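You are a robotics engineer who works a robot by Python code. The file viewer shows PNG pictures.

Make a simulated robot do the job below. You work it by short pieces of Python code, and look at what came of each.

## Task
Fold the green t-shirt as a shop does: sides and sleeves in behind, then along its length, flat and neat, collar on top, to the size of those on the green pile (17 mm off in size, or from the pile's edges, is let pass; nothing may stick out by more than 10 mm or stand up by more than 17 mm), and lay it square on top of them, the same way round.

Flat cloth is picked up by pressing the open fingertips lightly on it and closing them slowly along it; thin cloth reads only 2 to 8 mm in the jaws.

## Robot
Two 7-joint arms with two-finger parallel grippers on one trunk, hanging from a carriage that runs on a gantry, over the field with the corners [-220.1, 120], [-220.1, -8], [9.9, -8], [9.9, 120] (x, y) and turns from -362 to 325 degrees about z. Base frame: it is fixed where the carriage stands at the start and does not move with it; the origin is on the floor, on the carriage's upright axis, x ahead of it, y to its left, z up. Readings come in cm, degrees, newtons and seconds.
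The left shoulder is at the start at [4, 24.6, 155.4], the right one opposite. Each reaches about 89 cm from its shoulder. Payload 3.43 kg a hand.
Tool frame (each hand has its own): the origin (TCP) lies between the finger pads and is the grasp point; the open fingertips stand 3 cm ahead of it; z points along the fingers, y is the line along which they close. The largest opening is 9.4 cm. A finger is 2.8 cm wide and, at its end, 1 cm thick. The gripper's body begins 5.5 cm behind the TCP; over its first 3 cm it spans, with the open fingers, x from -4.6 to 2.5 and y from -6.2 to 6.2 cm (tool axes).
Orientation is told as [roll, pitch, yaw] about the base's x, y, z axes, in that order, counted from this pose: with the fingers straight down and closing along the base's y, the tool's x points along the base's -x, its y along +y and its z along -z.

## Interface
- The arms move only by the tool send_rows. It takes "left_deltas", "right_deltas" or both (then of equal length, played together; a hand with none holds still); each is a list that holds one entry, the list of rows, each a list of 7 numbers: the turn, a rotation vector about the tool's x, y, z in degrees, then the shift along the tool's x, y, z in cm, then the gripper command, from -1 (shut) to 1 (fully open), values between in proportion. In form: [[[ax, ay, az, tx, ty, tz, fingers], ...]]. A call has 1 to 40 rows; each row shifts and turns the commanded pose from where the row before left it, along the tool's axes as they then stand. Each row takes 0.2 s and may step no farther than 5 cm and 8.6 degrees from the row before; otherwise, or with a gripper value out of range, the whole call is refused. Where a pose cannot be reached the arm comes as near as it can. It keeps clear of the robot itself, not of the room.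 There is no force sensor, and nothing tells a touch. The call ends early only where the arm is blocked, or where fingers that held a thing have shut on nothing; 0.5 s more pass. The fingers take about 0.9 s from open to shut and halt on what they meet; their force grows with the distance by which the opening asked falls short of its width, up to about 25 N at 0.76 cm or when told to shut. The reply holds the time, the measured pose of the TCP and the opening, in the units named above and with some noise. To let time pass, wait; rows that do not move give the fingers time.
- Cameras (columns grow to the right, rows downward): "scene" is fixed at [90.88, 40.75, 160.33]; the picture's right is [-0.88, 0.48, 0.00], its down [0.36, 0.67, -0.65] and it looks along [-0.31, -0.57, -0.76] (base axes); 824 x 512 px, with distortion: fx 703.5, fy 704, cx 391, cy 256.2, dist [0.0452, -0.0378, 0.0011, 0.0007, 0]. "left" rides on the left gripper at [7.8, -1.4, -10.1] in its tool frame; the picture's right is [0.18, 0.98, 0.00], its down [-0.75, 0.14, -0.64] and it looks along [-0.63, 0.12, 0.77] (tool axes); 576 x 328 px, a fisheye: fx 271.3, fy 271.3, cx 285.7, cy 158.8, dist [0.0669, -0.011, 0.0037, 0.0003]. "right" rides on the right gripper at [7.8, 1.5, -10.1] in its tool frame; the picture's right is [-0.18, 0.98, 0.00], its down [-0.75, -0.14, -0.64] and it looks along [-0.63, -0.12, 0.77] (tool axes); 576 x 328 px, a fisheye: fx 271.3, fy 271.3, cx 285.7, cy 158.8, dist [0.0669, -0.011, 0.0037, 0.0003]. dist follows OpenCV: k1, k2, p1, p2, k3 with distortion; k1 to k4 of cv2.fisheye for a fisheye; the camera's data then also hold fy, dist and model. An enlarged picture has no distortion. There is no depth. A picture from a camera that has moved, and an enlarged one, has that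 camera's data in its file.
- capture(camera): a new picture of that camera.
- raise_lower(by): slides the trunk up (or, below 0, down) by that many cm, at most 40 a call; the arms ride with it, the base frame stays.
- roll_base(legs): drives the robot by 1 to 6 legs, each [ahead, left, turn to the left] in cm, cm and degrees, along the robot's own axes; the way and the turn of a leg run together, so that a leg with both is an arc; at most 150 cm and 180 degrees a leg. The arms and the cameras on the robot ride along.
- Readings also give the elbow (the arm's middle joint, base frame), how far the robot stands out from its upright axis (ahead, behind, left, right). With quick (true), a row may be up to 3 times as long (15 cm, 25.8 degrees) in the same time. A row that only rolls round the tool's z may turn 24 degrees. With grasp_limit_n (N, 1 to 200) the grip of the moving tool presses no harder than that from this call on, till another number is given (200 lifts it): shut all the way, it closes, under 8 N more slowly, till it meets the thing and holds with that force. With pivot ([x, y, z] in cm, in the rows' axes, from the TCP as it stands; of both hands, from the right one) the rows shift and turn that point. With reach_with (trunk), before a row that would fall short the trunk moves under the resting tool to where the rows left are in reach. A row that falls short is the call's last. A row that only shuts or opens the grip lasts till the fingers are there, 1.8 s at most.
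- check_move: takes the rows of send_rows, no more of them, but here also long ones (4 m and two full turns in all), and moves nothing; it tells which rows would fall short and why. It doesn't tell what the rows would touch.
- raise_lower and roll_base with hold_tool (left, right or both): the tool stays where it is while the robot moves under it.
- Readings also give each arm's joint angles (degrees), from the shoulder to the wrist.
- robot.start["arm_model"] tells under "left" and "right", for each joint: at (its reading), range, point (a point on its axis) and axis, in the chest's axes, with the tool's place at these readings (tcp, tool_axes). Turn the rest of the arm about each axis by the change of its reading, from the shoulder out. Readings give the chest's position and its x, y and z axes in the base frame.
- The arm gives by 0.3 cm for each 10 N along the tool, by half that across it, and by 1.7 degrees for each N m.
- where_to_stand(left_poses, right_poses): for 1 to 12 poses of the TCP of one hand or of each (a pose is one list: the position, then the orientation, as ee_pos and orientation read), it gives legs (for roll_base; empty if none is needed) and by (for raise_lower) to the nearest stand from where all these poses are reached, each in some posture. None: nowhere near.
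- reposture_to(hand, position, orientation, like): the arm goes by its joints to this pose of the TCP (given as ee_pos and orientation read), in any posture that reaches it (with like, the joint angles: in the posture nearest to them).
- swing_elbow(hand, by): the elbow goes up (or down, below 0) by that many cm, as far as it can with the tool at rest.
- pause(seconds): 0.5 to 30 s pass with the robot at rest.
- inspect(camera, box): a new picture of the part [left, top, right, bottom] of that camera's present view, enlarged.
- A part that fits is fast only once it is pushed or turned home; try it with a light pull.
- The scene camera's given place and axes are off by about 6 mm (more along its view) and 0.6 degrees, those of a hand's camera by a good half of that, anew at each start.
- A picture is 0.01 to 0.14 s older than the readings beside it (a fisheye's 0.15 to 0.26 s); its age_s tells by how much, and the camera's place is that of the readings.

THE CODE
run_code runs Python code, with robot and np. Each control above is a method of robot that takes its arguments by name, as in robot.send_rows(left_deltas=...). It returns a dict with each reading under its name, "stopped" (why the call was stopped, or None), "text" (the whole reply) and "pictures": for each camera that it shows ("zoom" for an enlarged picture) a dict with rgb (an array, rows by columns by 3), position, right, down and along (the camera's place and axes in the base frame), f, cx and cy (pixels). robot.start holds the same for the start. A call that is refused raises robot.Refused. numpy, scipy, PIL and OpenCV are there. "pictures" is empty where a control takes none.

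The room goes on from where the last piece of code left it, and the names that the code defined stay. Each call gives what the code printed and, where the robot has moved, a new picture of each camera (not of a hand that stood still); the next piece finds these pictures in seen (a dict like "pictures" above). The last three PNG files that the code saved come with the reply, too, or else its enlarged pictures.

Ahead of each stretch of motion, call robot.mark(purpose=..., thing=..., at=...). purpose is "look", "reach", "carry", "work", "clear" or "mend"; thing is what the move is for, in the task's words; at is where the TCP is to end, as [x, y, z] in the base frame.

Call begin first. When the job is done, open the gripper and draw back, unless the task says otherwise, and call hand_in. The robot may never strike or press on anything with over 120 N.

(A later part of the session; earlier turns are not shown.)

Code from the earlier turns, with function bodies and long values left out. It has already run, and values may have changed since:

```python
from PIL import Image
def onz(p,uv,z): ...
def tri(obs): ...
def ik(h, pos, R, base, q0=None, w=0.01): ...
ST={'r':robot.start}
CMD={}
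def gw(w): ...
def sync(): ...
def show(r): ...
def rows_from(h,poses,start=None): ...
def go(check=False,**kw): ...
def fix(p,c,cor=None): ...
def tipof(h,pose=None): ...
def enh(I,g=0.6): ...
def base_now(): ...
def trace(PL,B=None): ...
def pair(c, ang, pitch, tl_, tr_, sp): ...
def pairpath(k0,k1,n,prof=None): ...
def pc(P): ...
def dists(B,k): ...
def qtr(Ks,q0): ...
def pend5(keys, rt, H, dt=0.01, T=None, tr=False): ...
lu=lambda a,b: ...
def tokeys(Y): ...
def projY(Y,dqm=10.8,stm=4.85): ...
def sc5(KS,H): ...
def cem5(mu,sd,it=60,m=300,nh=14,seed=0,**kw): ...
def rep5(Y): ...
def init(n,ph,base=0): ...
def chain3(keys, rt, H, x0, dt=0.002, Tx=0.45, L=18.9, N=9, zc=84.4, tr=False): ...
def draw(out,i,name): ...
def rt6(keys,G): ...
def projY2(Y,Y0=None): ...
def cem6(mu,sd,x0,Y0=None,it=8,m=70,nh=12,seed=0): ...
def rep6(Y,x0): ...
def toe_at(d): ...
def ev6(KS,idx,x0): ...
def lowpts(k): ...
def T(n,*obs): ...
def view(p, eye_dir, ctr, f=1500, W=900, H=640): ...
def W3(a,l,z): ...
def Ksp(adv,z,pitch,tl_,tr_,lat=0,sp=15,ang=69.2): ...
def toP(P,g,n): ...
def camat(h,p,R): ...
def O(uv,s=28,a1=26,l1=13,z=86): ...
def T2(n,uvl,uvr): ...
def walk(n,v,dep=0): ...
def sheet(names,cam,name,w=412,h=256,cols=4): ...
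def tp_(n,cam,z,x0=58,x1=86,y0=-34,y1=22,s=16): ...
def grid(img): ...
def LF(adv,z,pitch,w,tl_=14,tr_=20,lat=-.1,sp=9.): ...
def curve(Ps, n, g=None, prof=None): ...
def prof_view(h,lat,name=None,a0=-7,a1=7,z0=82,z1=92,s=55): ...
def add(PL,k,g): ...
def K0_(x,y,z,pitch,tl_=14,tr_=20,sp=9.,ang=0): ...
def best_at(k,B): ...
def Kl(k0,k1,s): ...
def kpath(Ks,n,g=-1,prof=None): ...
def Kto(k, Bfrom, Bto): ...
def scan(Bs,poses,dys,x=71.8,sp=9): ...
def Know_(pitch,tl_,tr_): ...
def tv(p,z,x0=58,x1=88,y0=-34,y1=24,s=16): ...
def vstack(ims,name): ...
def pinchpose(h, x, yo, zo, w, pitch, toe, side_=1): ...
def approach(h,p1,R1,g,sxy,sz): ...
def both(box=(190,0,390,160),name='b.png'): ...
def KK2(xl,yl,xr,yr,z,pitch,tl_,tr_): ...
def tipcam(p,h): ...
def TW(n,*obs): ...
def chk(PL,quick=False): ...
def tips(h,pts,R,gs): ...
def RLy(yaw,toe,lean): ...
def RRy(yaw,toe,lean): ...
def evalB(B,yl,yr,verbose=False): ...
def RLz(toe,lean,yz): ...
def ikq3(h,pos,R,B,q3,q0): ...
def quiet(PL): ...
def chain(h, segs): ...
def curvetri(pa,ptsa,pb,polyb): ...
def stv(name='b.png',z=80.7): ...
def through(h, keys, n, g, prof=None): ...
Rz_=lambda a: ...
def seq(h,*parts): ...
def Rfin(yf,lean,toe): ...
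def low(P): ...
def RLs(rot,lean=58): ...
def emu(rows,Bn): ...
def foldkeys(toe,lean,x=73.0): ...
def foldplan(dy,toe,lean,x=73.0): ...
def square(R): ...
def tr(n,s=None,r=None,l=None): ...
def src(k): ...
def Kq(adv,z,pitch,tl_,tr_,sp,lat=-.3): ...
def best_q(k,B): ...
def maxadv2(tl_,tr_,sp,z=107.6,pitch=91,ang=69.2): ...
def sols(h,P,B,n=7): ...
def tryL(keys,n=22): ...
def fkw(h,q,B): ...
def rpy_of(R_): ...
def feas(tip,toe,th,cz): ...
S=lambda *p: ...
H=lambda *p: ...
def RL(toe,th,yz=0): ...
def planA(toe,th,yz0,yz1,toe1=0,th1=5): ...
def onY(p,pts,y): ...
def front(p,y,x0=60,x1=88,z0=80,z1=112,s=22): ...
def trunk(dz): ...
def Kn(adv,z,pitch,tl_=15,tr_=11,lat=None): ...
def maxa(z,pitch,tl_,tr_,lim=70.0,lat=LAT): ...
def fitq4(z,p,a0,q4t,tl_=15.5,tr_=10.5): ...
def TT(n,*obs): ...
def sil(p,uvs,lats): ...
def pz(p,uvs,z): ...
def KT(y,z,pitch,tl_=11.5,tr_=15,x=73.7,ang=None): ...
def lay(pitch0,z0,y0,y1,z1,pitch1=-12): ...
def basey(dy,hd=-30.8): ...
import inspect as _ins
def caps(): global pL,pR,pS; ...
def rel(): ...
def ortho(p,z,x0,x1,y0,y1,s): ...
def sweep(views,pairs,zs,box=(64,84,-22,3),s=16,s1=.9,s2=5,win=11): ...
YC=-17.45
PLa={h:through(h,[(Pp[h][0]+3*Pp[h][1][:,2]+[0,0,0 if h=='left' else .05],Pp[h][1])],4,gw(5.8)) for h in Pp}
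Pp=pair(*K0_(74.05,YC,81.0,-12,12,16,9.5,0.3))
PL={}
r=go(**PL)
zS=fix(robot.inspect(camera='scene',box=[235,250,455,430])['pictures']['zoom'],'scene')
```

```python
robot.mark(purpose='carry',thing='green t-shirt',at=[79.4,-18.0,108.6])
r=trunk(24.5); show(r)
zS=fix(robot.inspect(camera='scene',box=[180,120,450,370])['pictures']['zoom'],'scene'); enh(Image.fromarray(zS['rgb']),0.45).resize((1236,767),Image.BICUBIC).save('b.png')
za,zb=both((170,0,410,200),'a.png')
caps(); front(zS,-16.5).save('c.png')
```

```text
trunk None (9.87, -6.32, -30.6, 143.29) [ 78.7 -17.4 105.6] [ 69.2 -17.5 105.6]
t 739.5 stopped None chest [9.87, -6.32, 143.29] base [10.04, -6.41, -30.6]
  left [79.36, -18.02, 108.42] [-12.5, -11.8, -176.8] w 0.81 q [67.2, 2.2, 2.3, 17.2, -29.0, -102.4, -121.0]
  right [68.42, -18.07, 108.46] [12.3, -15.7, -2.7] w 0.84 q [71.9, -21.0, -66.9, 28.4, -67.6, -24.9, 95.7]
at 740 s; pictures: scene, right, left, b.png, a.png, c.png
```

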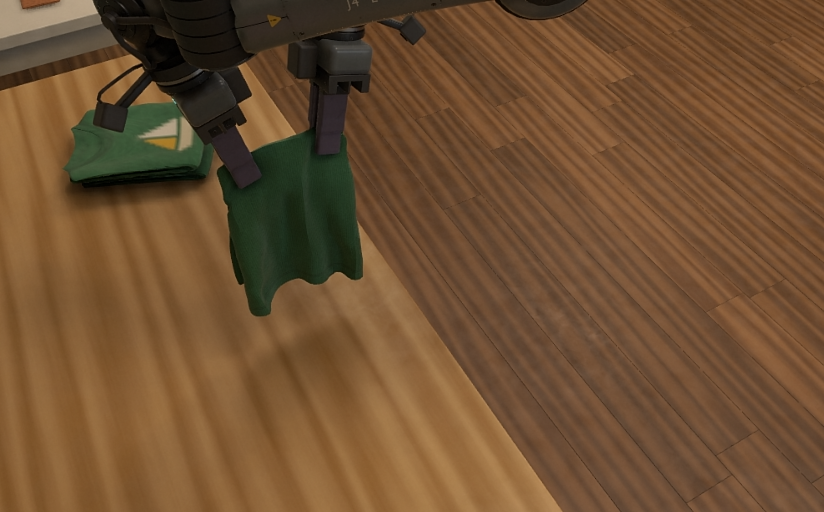

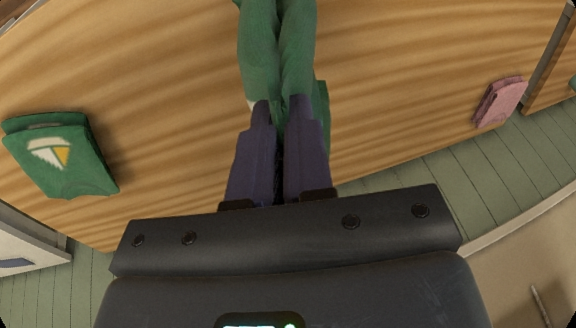

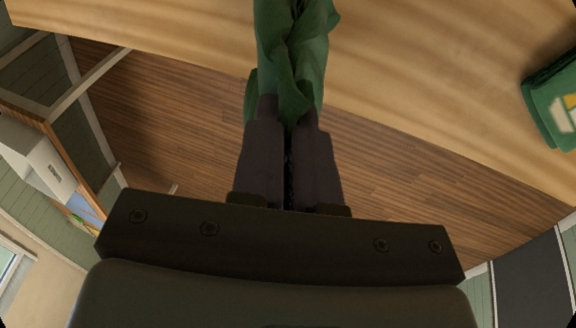

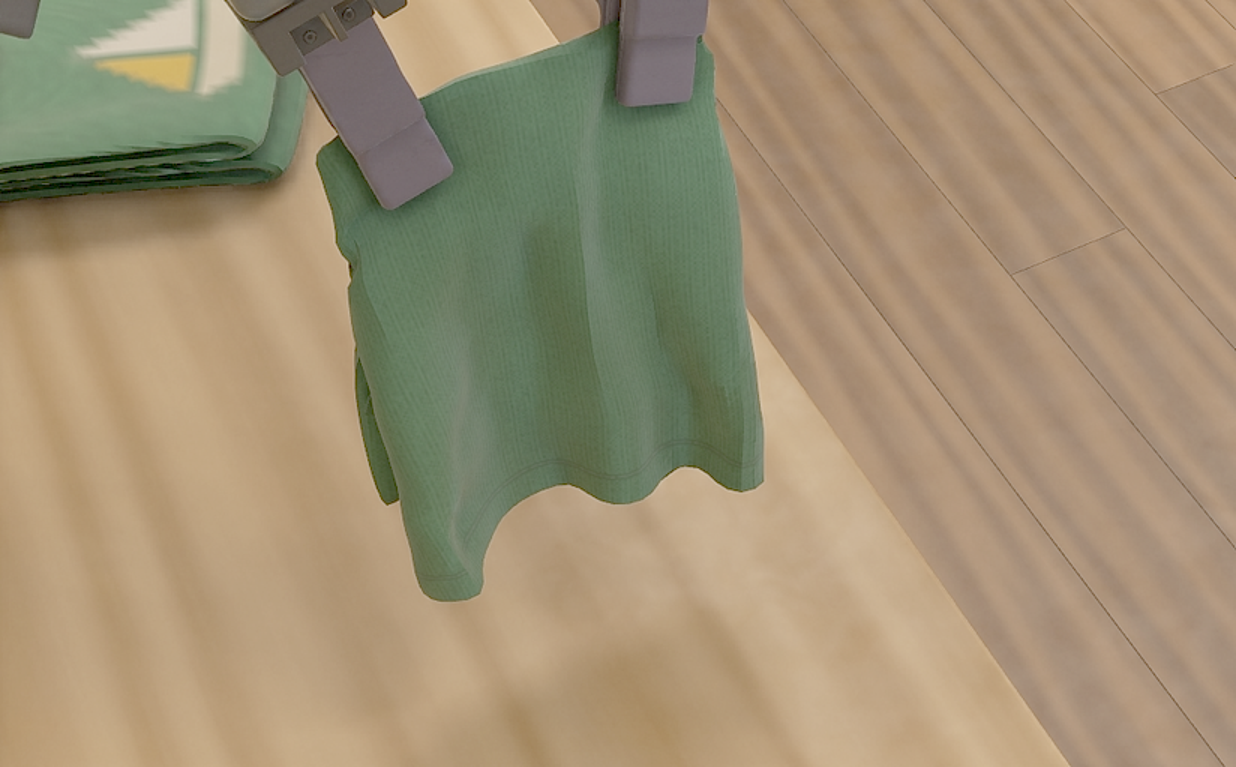

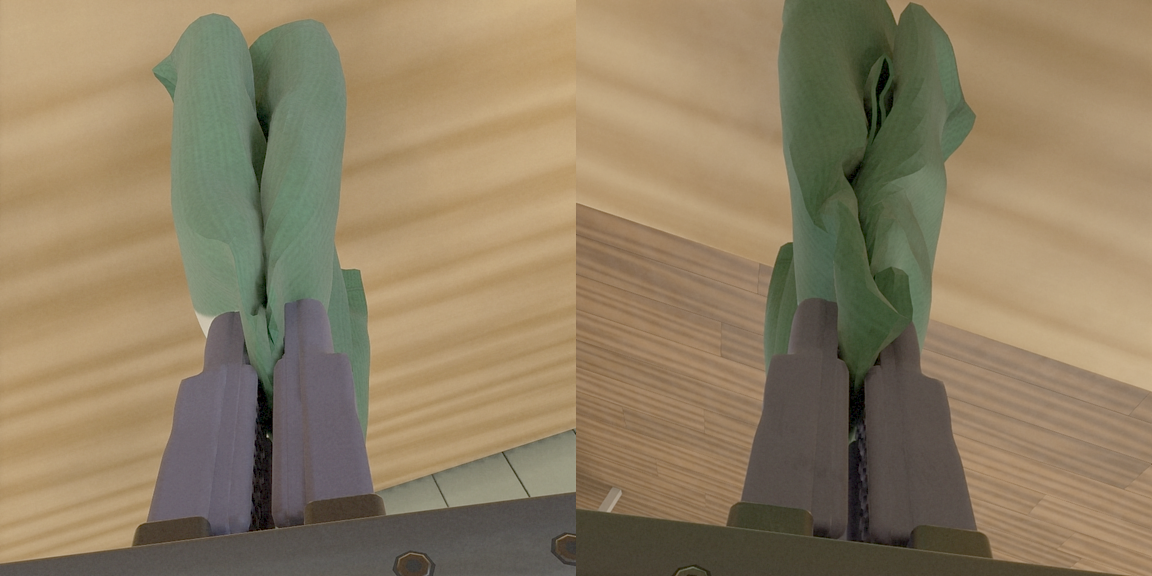

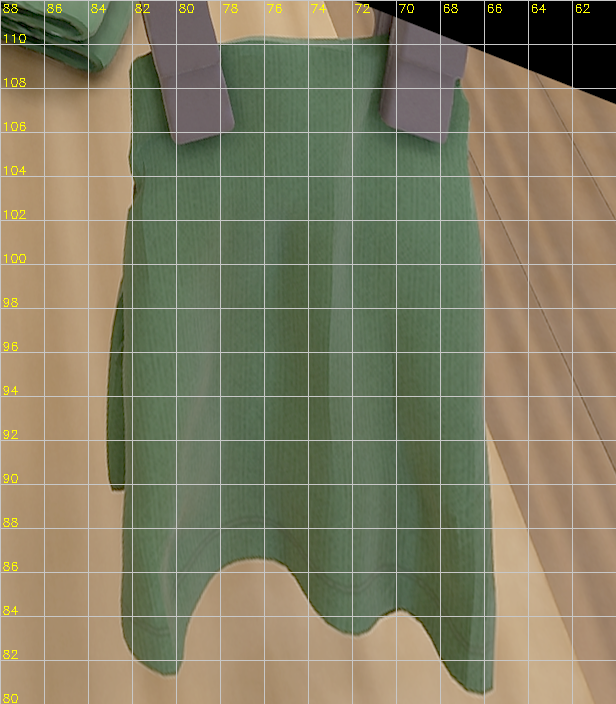

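```python
for z in (87,88,89,90):
    print(z,'near sh',onz(za,(215,14),z)[0].round(2),'near hem',onz(za,(305,20),z)[0].round(2),'neck R',onz(za,(153,70),z)[0].round(2),'| far sh',onz(zb,(913-576,3),z)[0].round(2),'neck L',onz(zb,(975-576,118),z)[0].round(2))
print('far shoulder',tri([(zb,(913-576,3)),(zS,S(386,504))]))
print('near hem',tri([(za,(310,21)),(zS,S(760,487))]))
print('far hem bulge',tri([(za,(358,270)),(zS,S(455,601))]))
print('near hem bulge',tri([(zb,(783-576,243)),(zS,S(745,491))]))
print('necks',tri([(za,(153,70)),(zb,(975-576,118))]))
print('ridge',tri([(za,(268,408)),(zS,S(668,8))]), tri([(zb,(857-576,403)),(zS,S(372,118))]))
ZH={'za':za,'zb':zb,'zS':zS}
```

```text
87 near sh [ 67.2  -15.14  87.  ] near hem [ 68.49 -11.09  87.  ] neck R [ 68.55 -18.56  87.  ] | far sh [ 82.07 -15.04  87.  ] neck L [ 78.49 -19.27  87.  ]
88 near sh [ 66.89 -15.25  88.  ] near hem [ 68.13 -11.33  88.  ] neck R [ 68.19 -18.56  88.  ] | far sh [ 82.31 -15.16  88.  ] neck L [ 78.84 -19.25  88.  ]
89 near sh [ 66.57 -15.36  89.  ] near hem [ 67.77 -11.58  89.  ] neck R [ 67.83 -18.55  89.  ] | far sh [ 82.54 -15.27  89.  ] neck L [ 79.2  -19.22  89.  ]
90 near sh [ 66.25 -15.47  90.  ] near hem [ 67.41 -11.82  90.  ] neck R [ 67.47 -18.55  90.  ] | far sh [ 82.77 -15.39  90.  ] neck L [ 79.55 -19.2   90.  ]
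far shoulder (array([ 83.05, -15.51,  90.99]), [0.04, 0.04])
near hem (array([ 68.28, -11.08,  87.88]), [0.01, 0.01])
far hem bulge (array([ 82.02, -10.32,  89.54]), [0.37, 0.37])
near hem bulge (array([ 69.17, -10.8 ,  88.38]), [0.07, 0.07])
necks (array([ 73.58, -19.13,  73.17]), [0.47, 0.47])
ridge (array([ 67.71, -18.24, 108.77]), [0.12, 0.12]) (array([ 79.45, -18.37, 108.18]), [0.03, 0.03])
at 740 s; pictures: none, as the robot has not moved
```

```python
zr2=fix(robot.inspect(camera='right',box=[215,0,335,90])['pictures']['zoom'],'right'); zl2=fix(robot.inspect(camera='left',box=[240,0,360,90])['pictures']['zoom'],'left')
enh(Image.fromarray(np.hstack([zr2['rgb'],zl2['rgb']])),.45).resize((1728,864),Image.BICUBIC).save('a.png')
zS2=fix(robot.inspect(camera='scene',box=[210,210,330,330])['pictures']['zoom'],'scene'); enh(Image.fromarray(zS2['rgb']),0.4).resize((1236,767),Image.BICUBIC).save('b.png')
print(zr2['position'],zl2['position'])
```

```text
[ 57.80938505 -18.36950104 116.67002413] [ 89.07963468 -18.56100678 116.906401  ]
at 740 s; pictures: a.png, b.png
```

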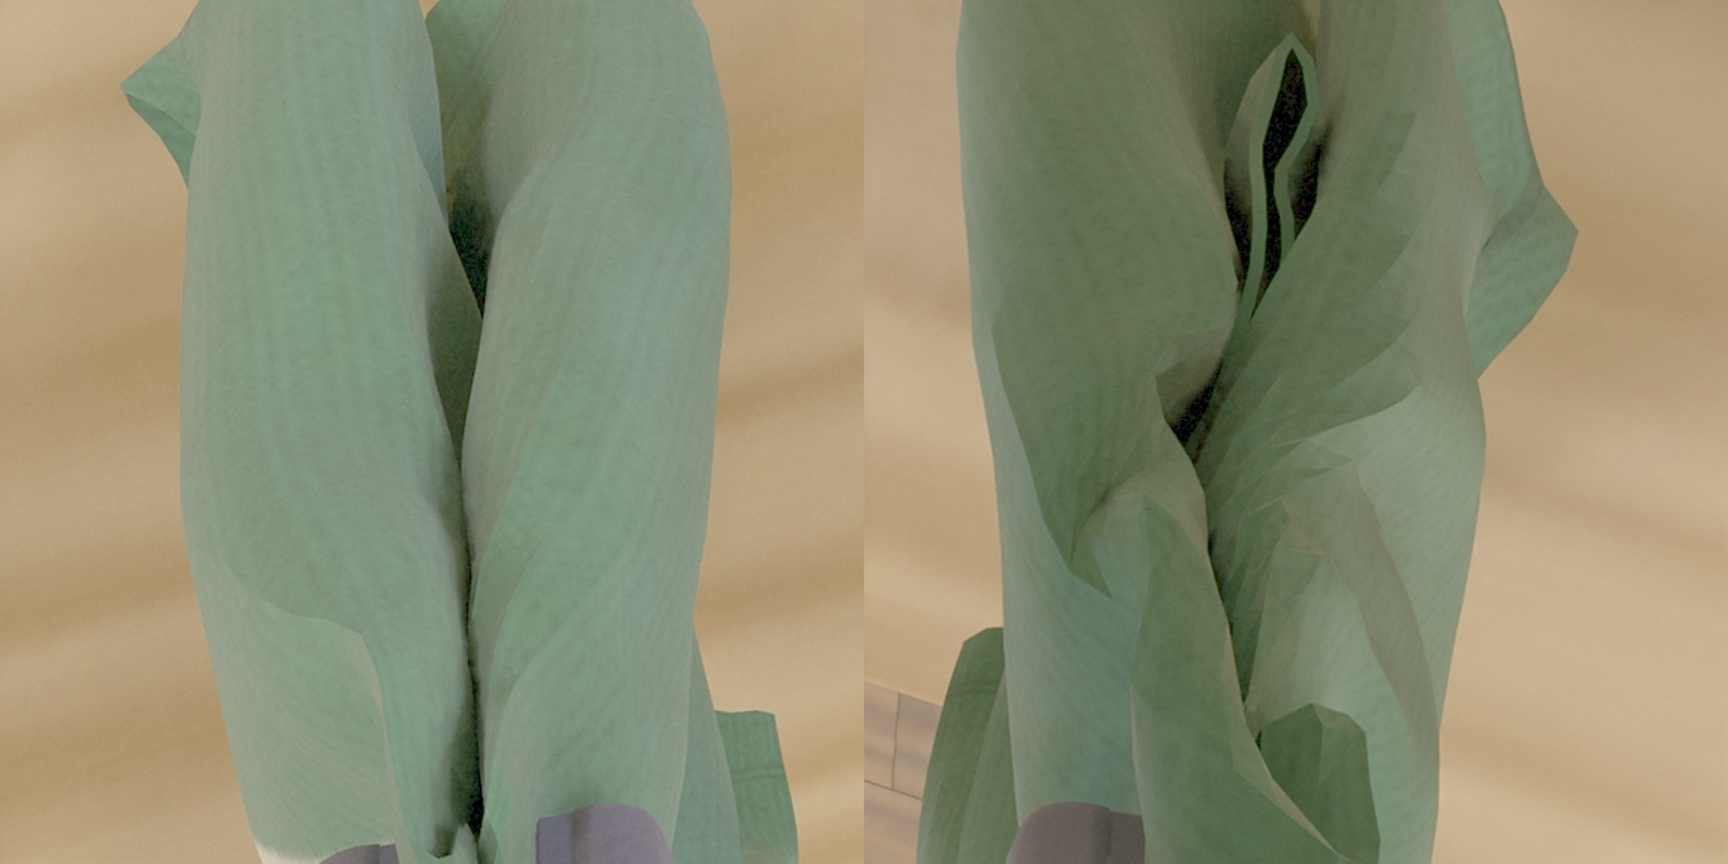

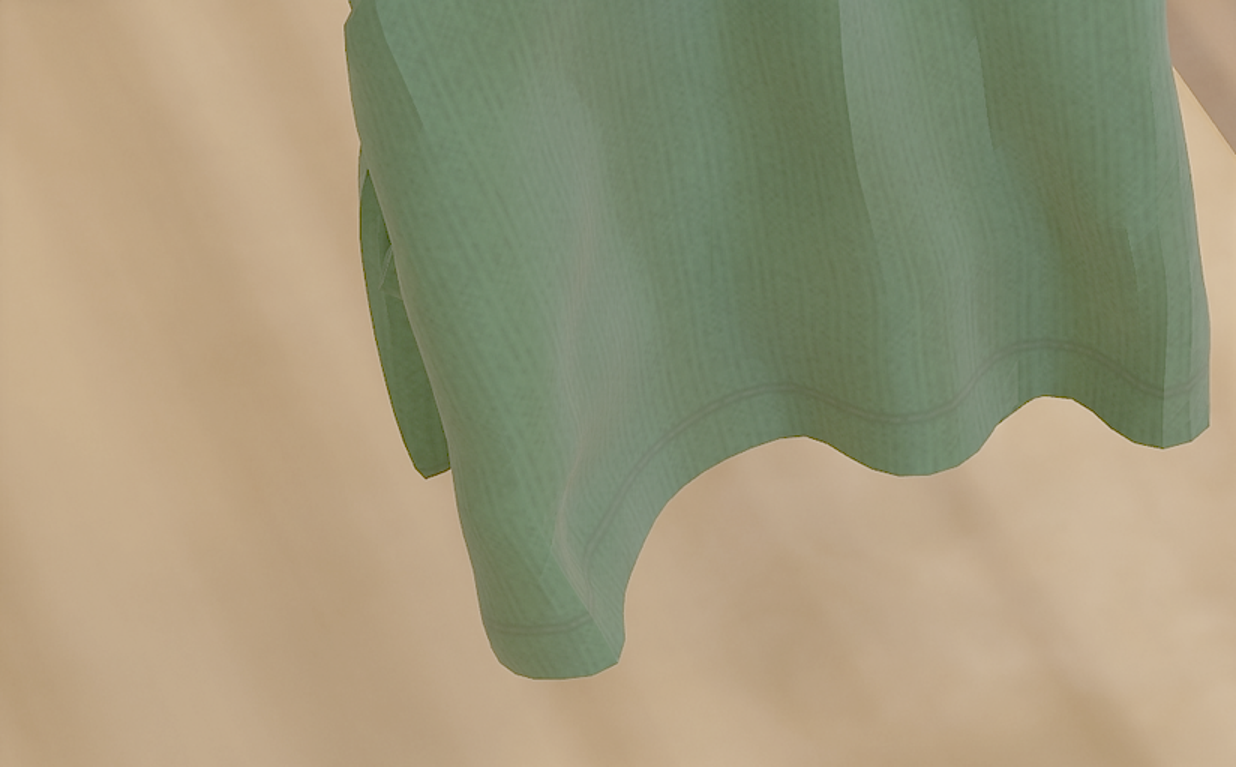

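```python
zr4=fix(robot.inspect(camera='right',box=[300,60,350,110])['pictures']['zoom'],'right'); zl4=fix(robot.inspect(camera='left',box=[225,50,275,100])['pictures']['zoom'],'left')
enh(Image.fromarray(np.hstack([zr4['rgb'],zl4['rgb']])),.45).save('a.png')
edge=[S(*p) for p in [(485,630),(492,655),(505,670),(530,680),(560,679),(590,675),(620,662),(624,620),(628,580),(645,540),(680,490),(740,453),(803,436),(835,449),(870,467),(905,476),(945,470),(980,450),(1000,422),(1043,396),(1075,400),(1130,438),(1163,449),(1192,442),(1209,425),(1210,380)]]
print('far');curvetri(zr2,[S(775,713),S(750,710),S(720,713)],zS2,edge[:9])
print('near');curvetri(zl2,[S(1000-864,628),S(985-864,627),S(965-864,640)],zS2,edge[19:])
print('near from right'); curvetri(za,[(290,24),(305,20),(322,23),(333,38)],zS2,edge[19:])
tL,tR=tipof('left'),tipof('right'); print(tL,tR)
```

```text
far
[516.66666667 475.33333333] [ 81.28 -10.14  90.02] [0.03, 0.03] [413. 441.]
[500.         473.33333333] [ 81.1  -10.59  89.88] [0.0, 0.0] [414. 431.]
[480.         475.33333333] [ 80.68 -11.28  90.18] [0.0, 0.0] [417. 402.]
near
[ 90.66666667 418.66666667] [ 69.37 -11.27  88.19] [0.0, 0.0] [767. 296.]
[ 80.66666667 418.        ] [ 69.54 -11.07  88.56] [0.0, 0.0] [764. 296.]
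[ 67.33333333 426.66666667] [ 69.14 -10.72  88.59] [0.0, 0.0] [781. 298.]
near from right
(290, 24) [ 68.46 -11.82  87.  ] [0.0, 0.0] [786. 297.]
(305, 20) [ 67.82 -11.54  88.87] [0.0, 0.0] [807. 258.]
(322, 23) [ 68.22 -10.76  88.69] [0.03, 0.03] [806. 283.]
(333, 38) [ 68.8  -10.38  88.96] [0.0, 0.0] [796. 294.]
[ 78.72574191 -17.40512767 105.55300703] [ 69.24239171 -17.46898159 105.63821887]
at 740 s; pictures: a.png
```

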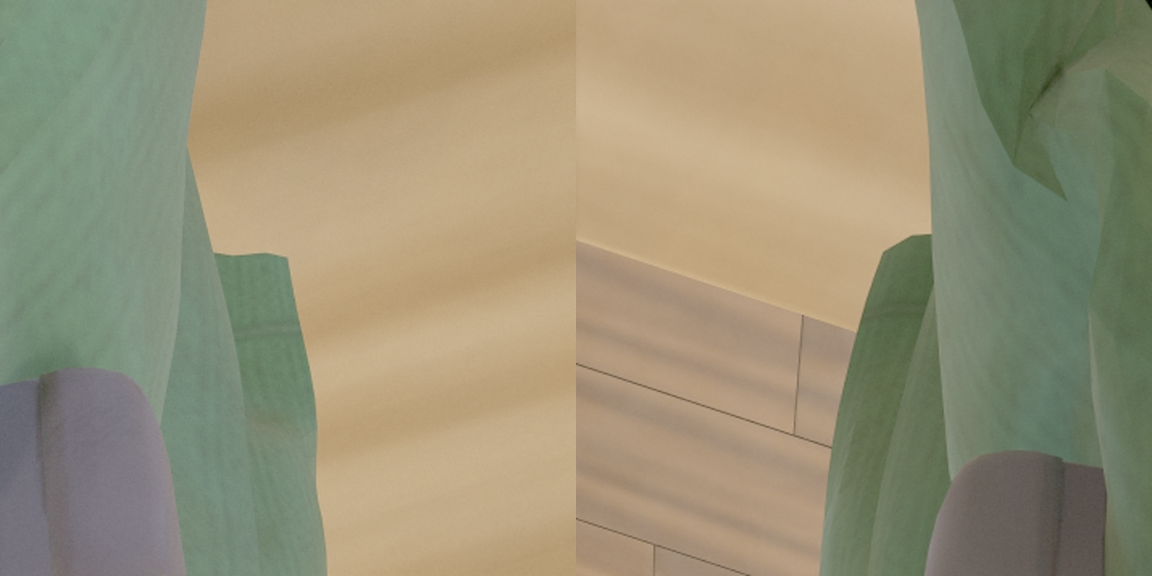

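```python
tL,tR=tipof('left'),tipof('right'); c0=(tL+tR)/2; v=tL-tR; sp0=float(np.linalg.norm(v[:2])); a0=float(np.degrees(np.arctan2(v[1],v[0]))); print(c0,sp0,a0)
k0=[c0,a0,-12.3,12,15.7,sp0]
for tl_,tr_ in ((10,9),(11,9),(12,9),(12,10)):
    k1=[c0+[0,-.5,0],a0,-8,tl_,tr_,sp0]; PL=pairpath(k0,k1,6); print(tl_,tr_,quiet(PL))
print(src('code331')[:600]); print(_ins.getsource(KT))
```

```text
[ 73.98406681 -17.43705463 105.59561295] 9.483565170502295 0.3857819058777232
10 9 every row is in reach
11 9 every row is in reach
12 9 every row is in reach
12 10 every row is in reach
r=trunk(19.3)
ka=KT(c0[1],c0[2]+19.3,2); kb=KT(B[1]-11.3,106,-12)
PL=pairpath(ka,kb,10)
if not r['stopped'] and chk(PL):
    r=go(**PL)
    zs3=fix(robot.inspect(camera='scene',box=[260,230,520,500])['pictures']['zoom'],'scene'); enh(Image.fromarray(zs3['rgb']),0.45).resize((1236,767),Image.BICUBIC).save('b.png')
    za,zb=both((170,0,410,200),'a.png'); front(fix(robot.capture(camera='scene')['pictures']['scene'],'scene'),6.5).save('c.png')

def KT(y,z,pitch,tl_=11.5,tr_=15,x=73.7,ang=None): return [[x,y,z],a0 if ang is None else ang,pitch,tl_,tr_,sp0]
at 740 s; pictures: scene
```

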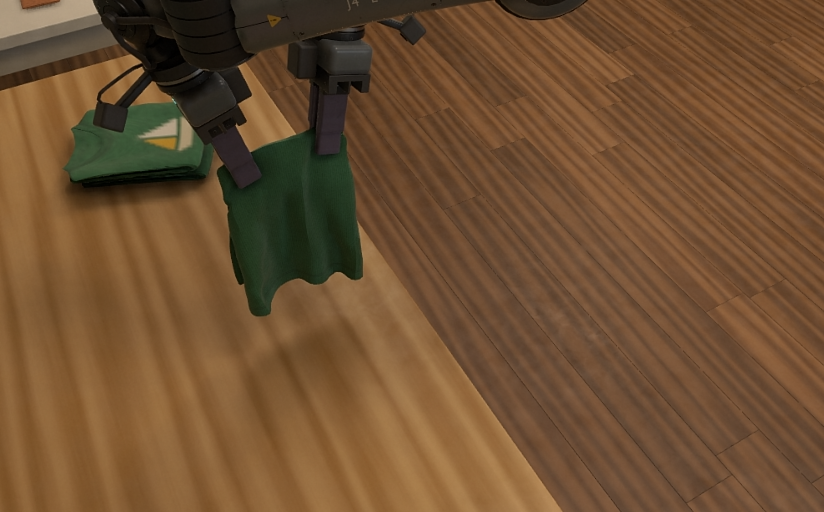

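```python
robot.mark(purpose='mend',thing='green t-shirt (hem half too long: lay it back and shift the fold)',at=[79.3,-18.0,84.6])
k1=[c0+[0,-.3,0],a0,-12,11,9,sp0+.1]; PL=pairpath(k0,k1,5)
if chk(PL):
    r=go(**PL)
    zS=fix(robot.inspect(camera='scene',box=[180,120,450,370])['pictures']['zoom'],'scene'); enh(Image.fromarray(zS['rgb']),0.45).resize((1236,767),Image.BICUBIC).save('b.png')
    za,zb=both((170,0,410,200),'a.png'); front(zS,-13).save('c.png')
```

```text
every row is in reach {'left': (0.1, 0.4), 'right': (0.1, 2.3)}
t 741.8 stopped None chest [9.87, -6.32, 143.34] base [10.04, -6.42, -30.6]
  left [79.34, -18.27, 108.57] [-12.3, -10.7, -176.9] w 0.81 q [66.1, 2.1, 2.6, 19.5, -31.5, -102.9, -118.4]
  right [68.38, -18.31, 108.53] [12.6, -13.6, -2.6] w 0.84 q [63.8, -23.3, -37.1, 26.4, -64.6, -52.8, 75.3]
  err left [-0.01  0.04  0.09]
  err right [-0.35  0.08  0.04]
at 743 s; pictures: scene, b.png, a.png, c.png
```

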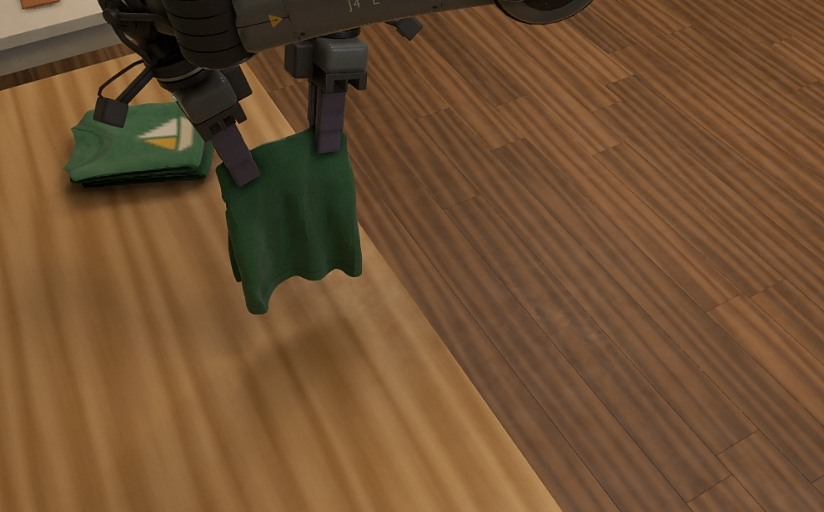

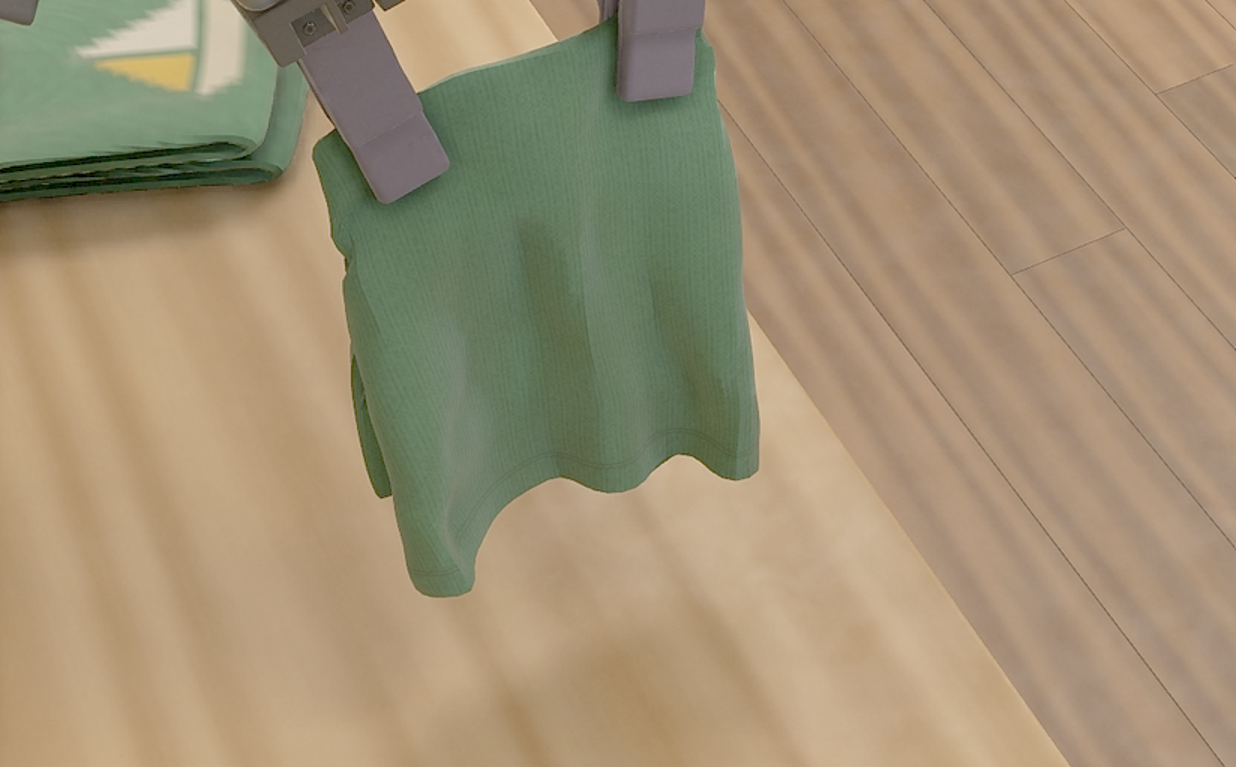

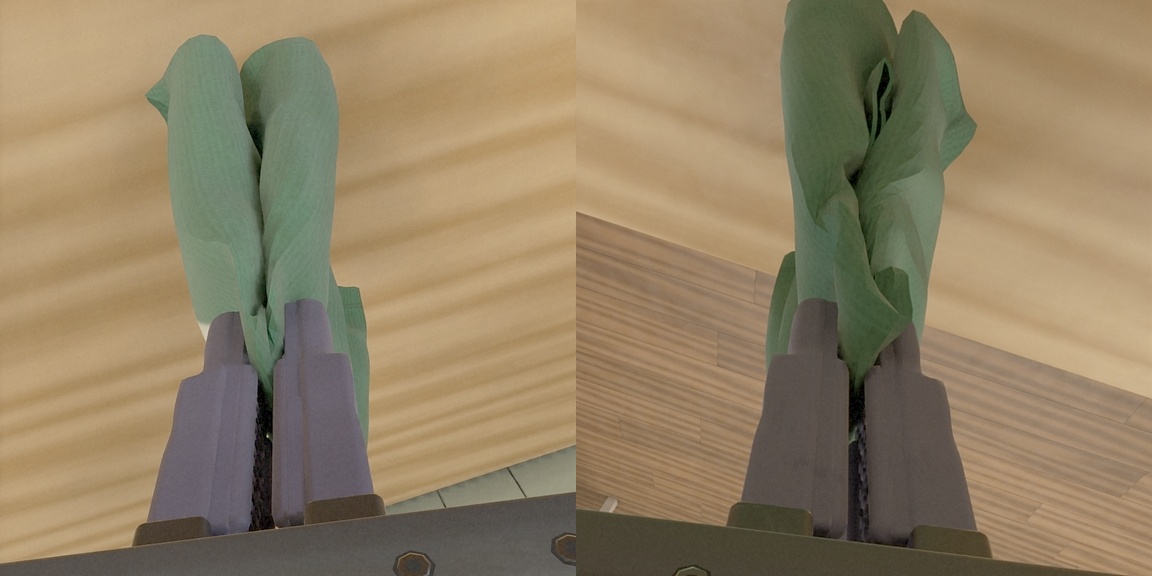

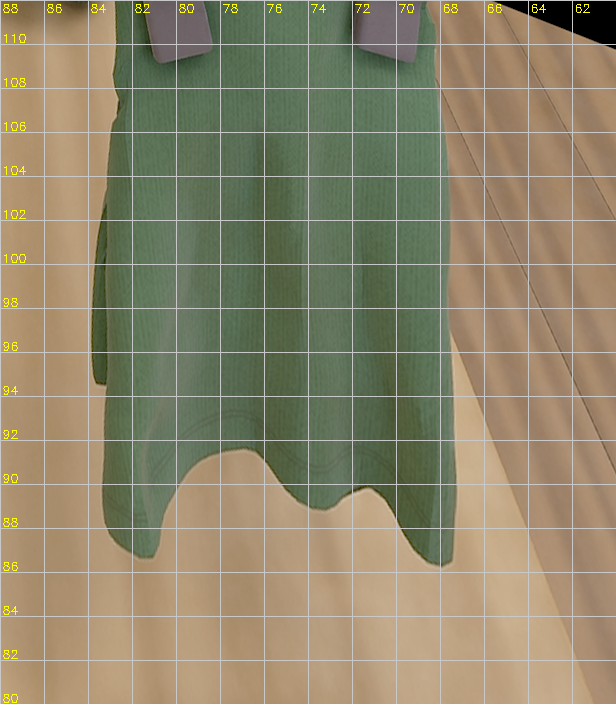

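```python
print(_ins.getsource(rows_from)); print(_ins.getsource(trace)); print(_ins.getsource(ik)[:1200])
sync()
tL,tR=tipof('left'),tipof('right'); c0=(tL+tR)/2; v=tL-tR; sp0=float(np.linalg.norm(v[:2])); a0=float(np.degrees(np.arctan2(v[1],v[0]))); print(c0,sp0,a0)
B=base_now(); q0={h:ST['r'][h+'_joint angles'] for h in ('left','right')}
def KT(y,z,pitch,tl_=11,tr_=14.5,x=74.0,ang=None): return [[x,y,z],a0 if ang is None else ang,pitch,tl_,tr_,sp0]
for ch in (120,):
    B=(9.87,-6.32,-30.6,ch)
    Ks=[KT(-18.2,82.4,-12),KT(-15.5,85.5,-20),KT(-12,89,-30),KT(-8.5,93,-40),KT(-6,97,-48),KT(-4.3,101,-54),KT(-4,103,-55)]
    print(ch,[dists(B,k) for k in Ks]); print(qtr(Ks,q0).round(0))
B=base_now()
```

```text
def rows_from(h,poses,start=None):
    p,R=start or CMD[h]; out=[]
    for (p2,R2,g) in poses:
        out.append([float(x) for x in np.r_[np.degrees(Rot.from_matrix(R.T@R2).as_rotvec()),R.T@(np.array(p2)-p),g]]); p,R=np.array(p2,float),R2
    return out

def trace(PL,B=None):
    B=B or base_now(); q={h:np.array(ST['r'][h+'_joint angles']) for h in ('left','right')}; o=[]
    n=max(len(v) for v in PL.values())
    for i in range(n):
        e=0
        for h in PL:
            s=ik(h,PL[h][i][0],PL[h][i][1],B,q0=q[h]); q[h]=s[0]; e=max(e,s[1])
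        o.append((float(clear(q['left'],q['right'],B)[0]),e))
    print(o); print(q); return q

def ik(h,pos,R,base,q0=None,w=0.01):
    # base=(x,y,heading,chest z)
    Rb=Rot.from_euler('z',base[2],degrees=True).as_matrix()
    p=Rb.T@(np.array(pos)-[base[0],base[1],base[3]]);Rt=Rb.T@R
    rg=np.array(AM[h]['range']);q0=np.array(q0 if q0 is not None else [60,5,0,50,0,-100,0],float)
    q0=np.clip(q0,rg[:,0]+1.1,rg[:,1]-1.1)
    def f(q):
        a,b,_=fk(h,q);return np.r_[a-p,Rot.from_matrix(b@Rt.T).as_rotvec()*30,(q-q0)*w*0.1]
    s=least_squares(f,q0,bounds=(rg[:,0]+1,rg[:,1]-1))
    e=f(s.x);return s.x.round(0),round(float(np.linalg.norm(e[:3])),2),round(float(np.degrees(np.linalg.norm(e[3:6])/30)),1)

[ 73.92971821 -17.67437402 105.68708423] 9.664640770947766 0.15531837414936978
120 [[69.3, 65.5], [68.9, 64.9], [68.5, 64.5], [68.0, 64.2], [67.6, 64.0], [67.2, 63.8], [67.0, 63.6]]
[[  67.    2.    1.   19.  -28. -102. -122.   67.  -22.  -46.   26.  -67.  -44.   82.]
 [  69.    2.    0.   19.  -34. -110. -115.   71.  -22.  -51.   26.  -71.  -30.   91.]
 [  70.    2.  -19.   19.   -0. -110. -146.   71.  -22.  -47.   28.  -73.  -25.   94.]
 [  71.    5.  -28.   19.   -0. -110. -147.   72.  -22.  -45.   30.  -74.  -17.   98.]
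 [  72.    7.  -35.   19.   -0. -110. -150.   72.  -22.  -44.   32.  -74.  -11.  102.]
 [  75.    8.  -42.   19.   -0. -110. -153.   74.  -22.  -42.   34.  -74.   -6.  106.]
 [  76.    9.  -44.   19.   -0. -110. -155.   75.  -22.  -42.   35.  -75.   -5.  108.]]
at 743 s; pictures: none, as the robot has not moved
```

```python
r=basey(13.2,-30.6); B=base_now()
tL,tR=tipof('left'),tipof('right'); c0=(tL+tR)/2
ka=[c0,a0,-12.4,10.9,13.6,sp0]; kb=KT(B[1]-8.3,B[3]-35.8,-21,11,15)
PL={h:through(h,[(tipof(h,pair(*kb)[h]),pair(*kb)[h][1])],6,-1) for h in ('left','right')}
if not r['stopped'] and chk(PL):
    r=go(**PL)
    r=trunk(float(98.8-kb[0][2]))
    zS=fix(robot.inspect(camera='scene',box=[240,230,500,480])['pictures']['zoom'],'scene'); enh(Image.fromarray(zS['rgb']),0.45).resize((1236,767),Image.BICUBIC).save('b.png')
    za,zb=both((170,0,410,200),'a.png')
```

```text
base None (9.68, 6.44, -30.6, 143.34) [ 78.5  -5.1 105.7] [ 68.9  -5.1 105.7]
every row is in reach {'left': (0.8, 2.3), 'right': (0.8, 2.2)}
t 746.7 stopped None chest [9.68, 6.48, 143.34] base [9.85, 6.6, -30.6]
  left [79.45, -2.89, 110.28] [-21.6, -10.1, -175.8] w 0.81 q [68.1, 2.9, -2.7, 17.7, -30.9, -108.3, -118.1]
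  right [68.38, -2.93, 110.25] [21.6, -14.1, -5.3] w 0.84 q [63.6, -23.4, -34.7, 27.5, -66.7, -46.8, 78.5]
  err left [ 0.04  0.01 -0.01]
  err right [-0.01 -0.02  0.  ]
trunk None (9.7, 6.48, -30.6, 134.52) [78.9 -1.8 98.9] [69.2 -1.9 98.8]
at 749 s; pictures: scene, right, left, b.png, a.png
```

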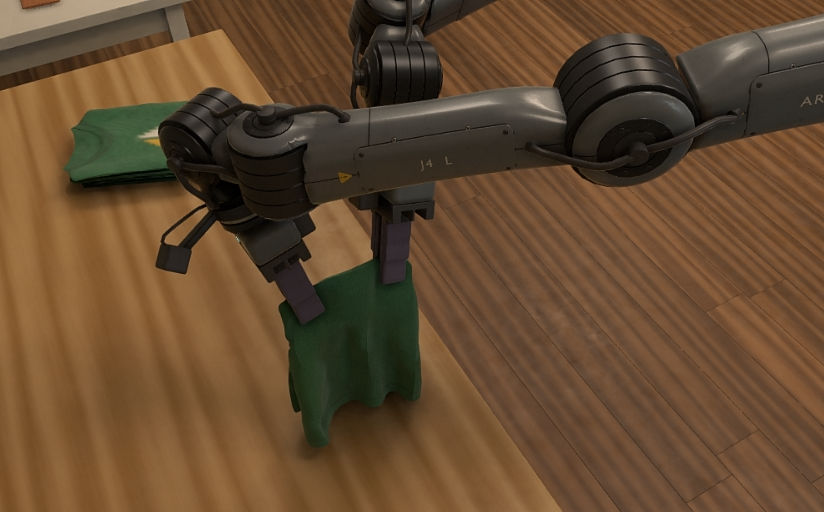

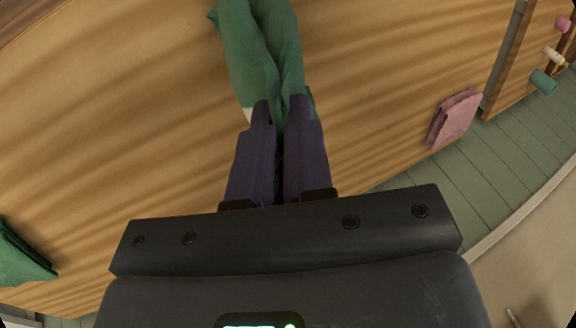

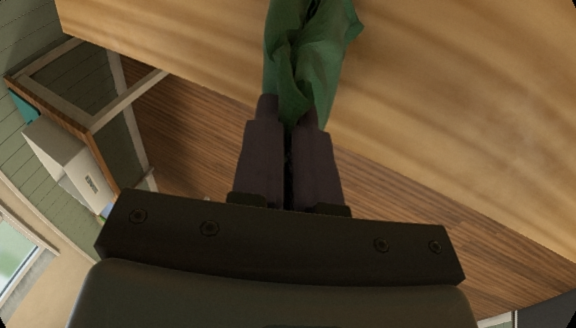

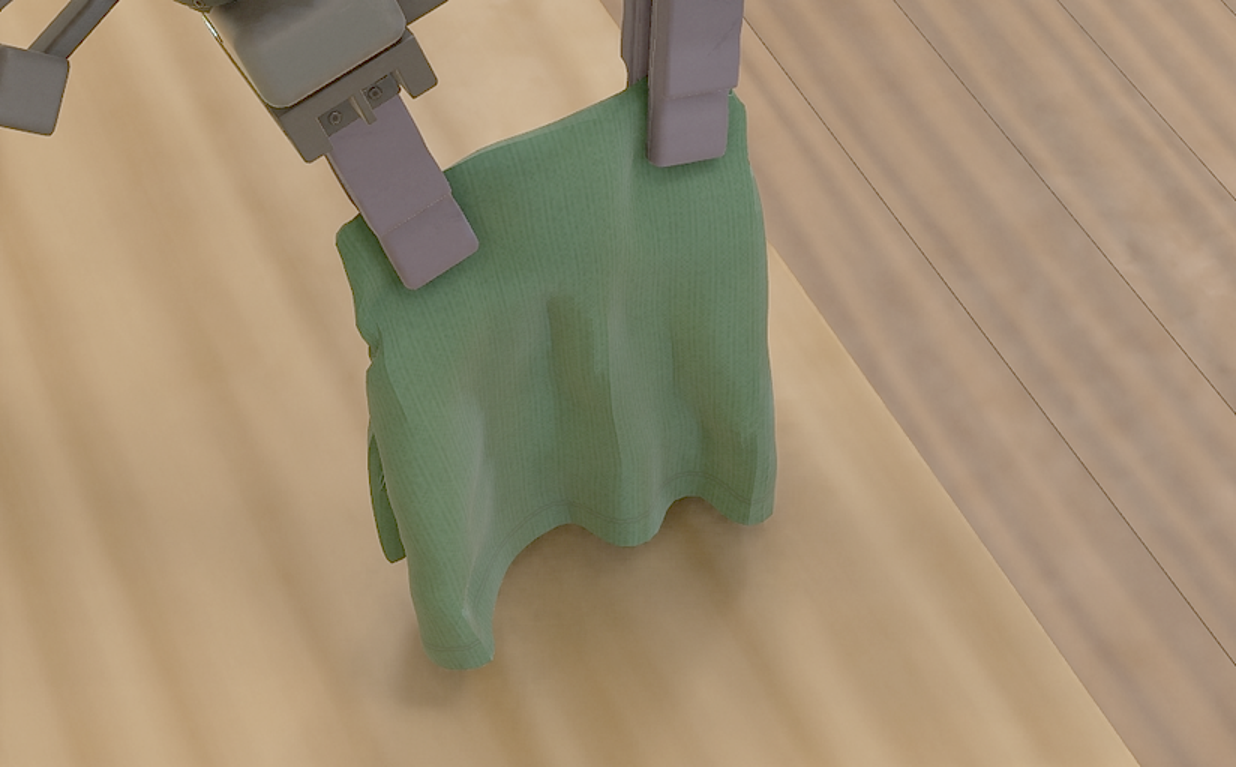

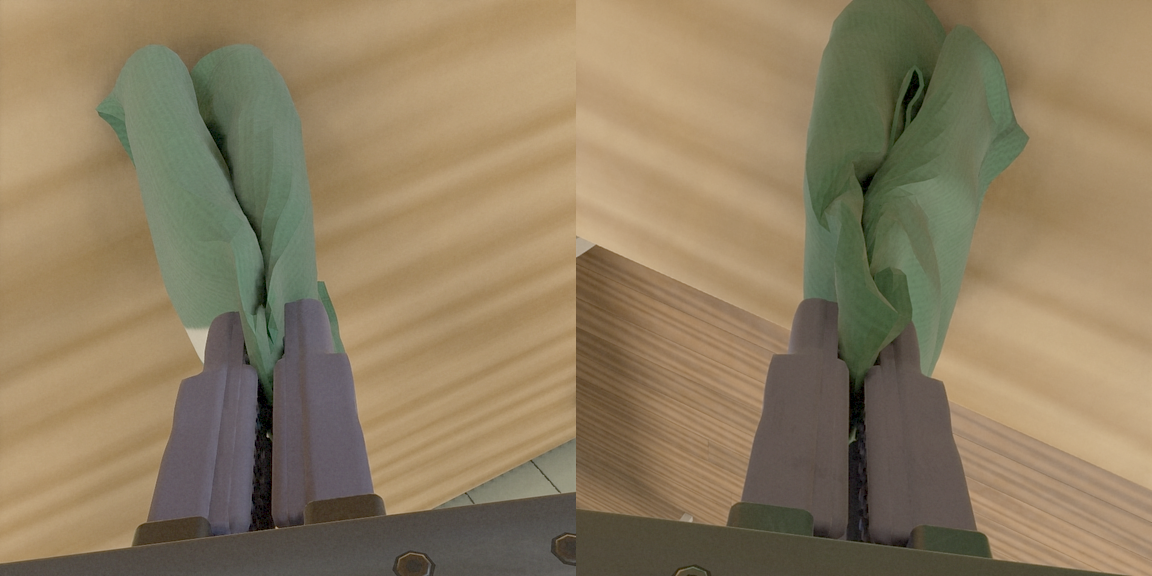

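```python
B=base_now(); tL,tR=tipof('left'),tipof('right'); c0=(tL+tR)/2
ka=KT(c0[1],c0[2],-21,11,15); 
for zz,pp,yy in ((39.6,-14,-12.2),(39.3,-13,-12.2),(39.0,-12,-12.2)):
    kb=KT(B[1]+yy,B[3]-zz,pp,10.5,15); PL=pairpath(ka,kb,6)
    if chk(PL): break
r=go(**PL)
zS=fix(robot.inspect(camera='scene',box=[240,230,500,480])['pictures']['zoom'],'scene'); enh(Image.fromarray(zS['rgb']),0.45).resize((1236,767),Image.BICUBIC).save('b.png')
za,zb=both((170,0,410,200),'a.png')
```

```text
every row is in reach {'left': (1.3, 1.8), 'right': (1.3, 1.8)}
t 750.9 stopped None chest [9.68, 6.49, 134.59] base [9.85, 6.6, -30.6]
  left [79.26, -6.33, 97.76] [-14.2, -10.2, -177.1] w 0.81 q [67.4, -1.0, -6.4, 13.9, -0.3, -97.7, -144.8]
  right [68.37, -6.39, 97.65] [14.6, -14.6, -3.5] w 0.84 q [62.8, -21.8, -40.3, 25.5, -61.8, -47.1, 73.6]
  err left [-0.12  0.09 -0.02]
  err right [-0.02  0.05 -0.08]
at 751 s; pictures: scene, right, left, b.png, a.png
```

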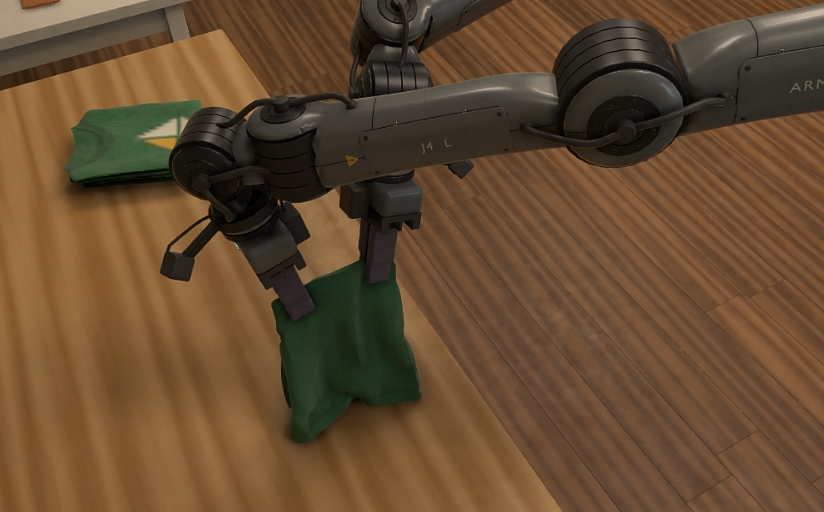

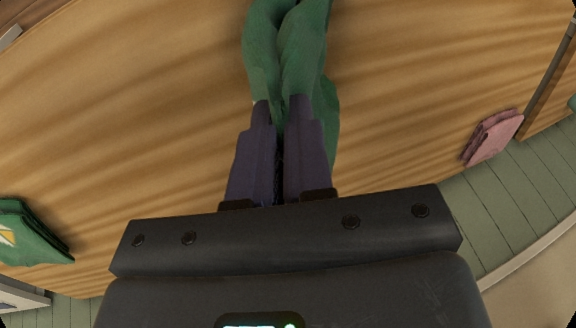

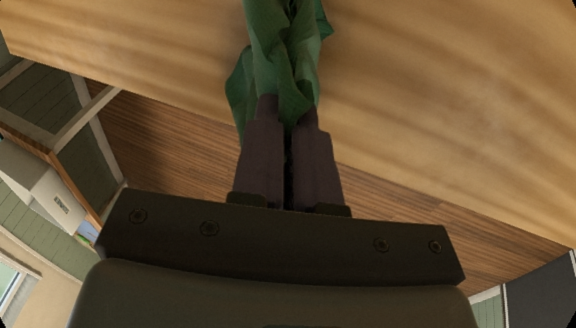

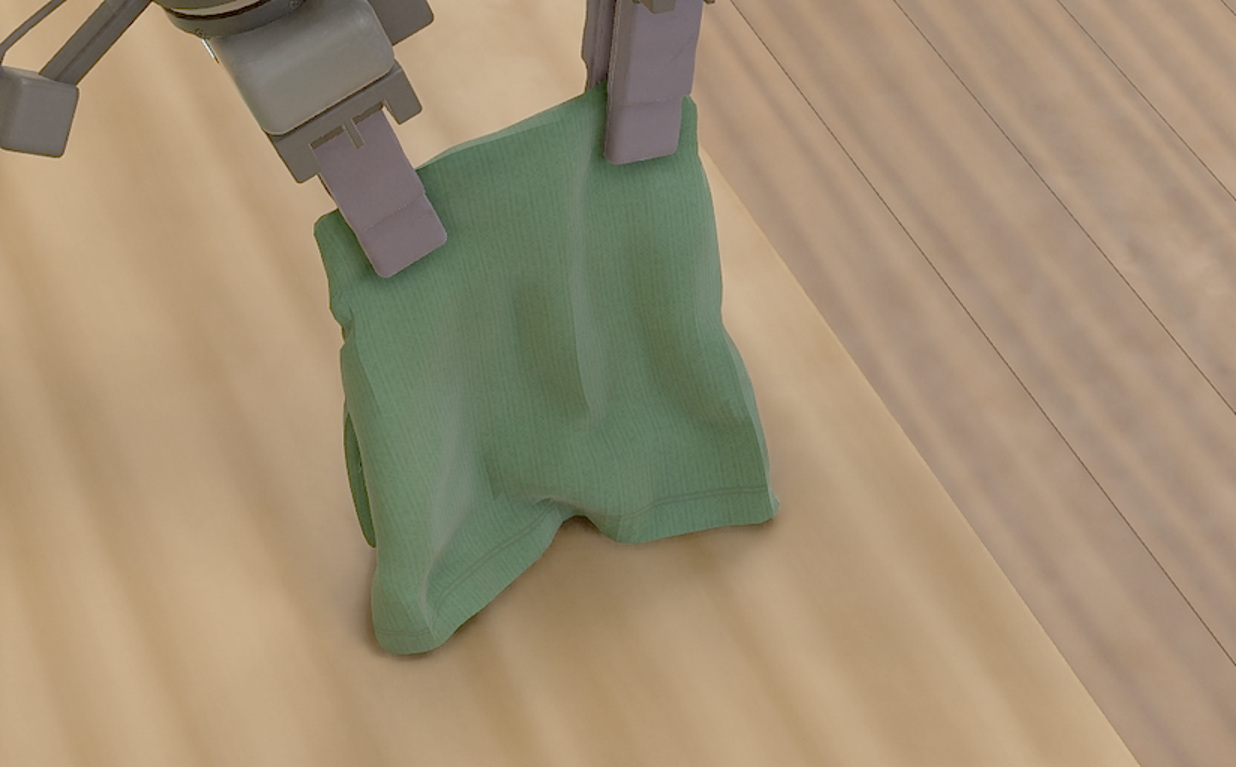

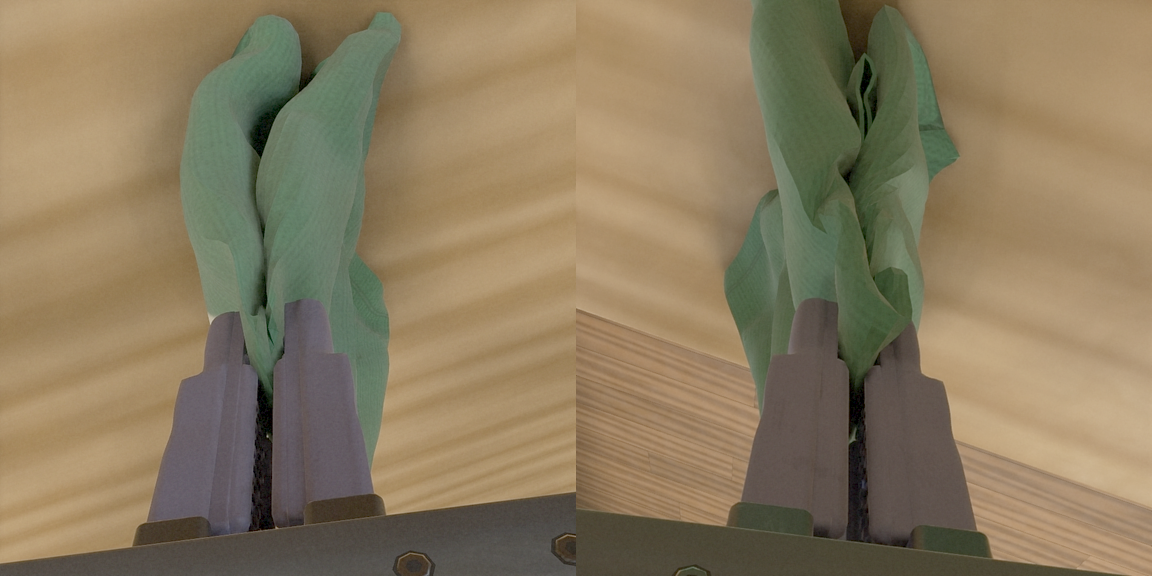

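```python
print('far shoulder',tri([(zb,(886-576,6)),(zS,S(372,546))]))
print('neck on table',onz(zb,(960-576,158),80.2), 'neck base',onz(zb,(945-576,128),80.2))
print('near shoulder',[onz(za,(272,15),z)[0].round(2) for z in (80.5,81.5,82.5)])
print('near hem',tri([(za,(388,13)),(zS,S(778,506))]))
print('far hem',onz(zS,S(410,655),80.1))
print(tipof('left'),tipof('right'))
zl2=fix(robot.inspect(camera='left',box=[250,0,370,90])['pictures']['zoom'],'left');zr2=fix(robot.inspect(camera='right',box=[225,0,345,90])['pictures']['zoom'],'right')
enh(Image.fromarray(np.hstack([zr2['rgb'],zl2['rgb']])),.45).resize((1728,864),Image.BICUBIC).save('a.png')
```

```text
far shoulder (array([83.16, -2.34, 80.62]), [0.08, 0.08])
neck on table [[78.51138878 -6.88387645 80.2       ]] neck base [[79.49425105 -5.84958129 80.2       ]]
near shoulder [array([66.19, -1.01, 80.5 ]), array([65.87, -1.24, 81.5 ]), array([65.54, -1.47, 82.5 ])]
near hem (array([67.59,  3.98, 80.19]), [0.03, 0.03])
far hem [[83.78796316  2.55817061 80.1       ]]
[78.83230263 -5.70690048 94.92      ] [69.16769737 -5.73309952 94.92      ]
at 751 s; pictures: a.png
```

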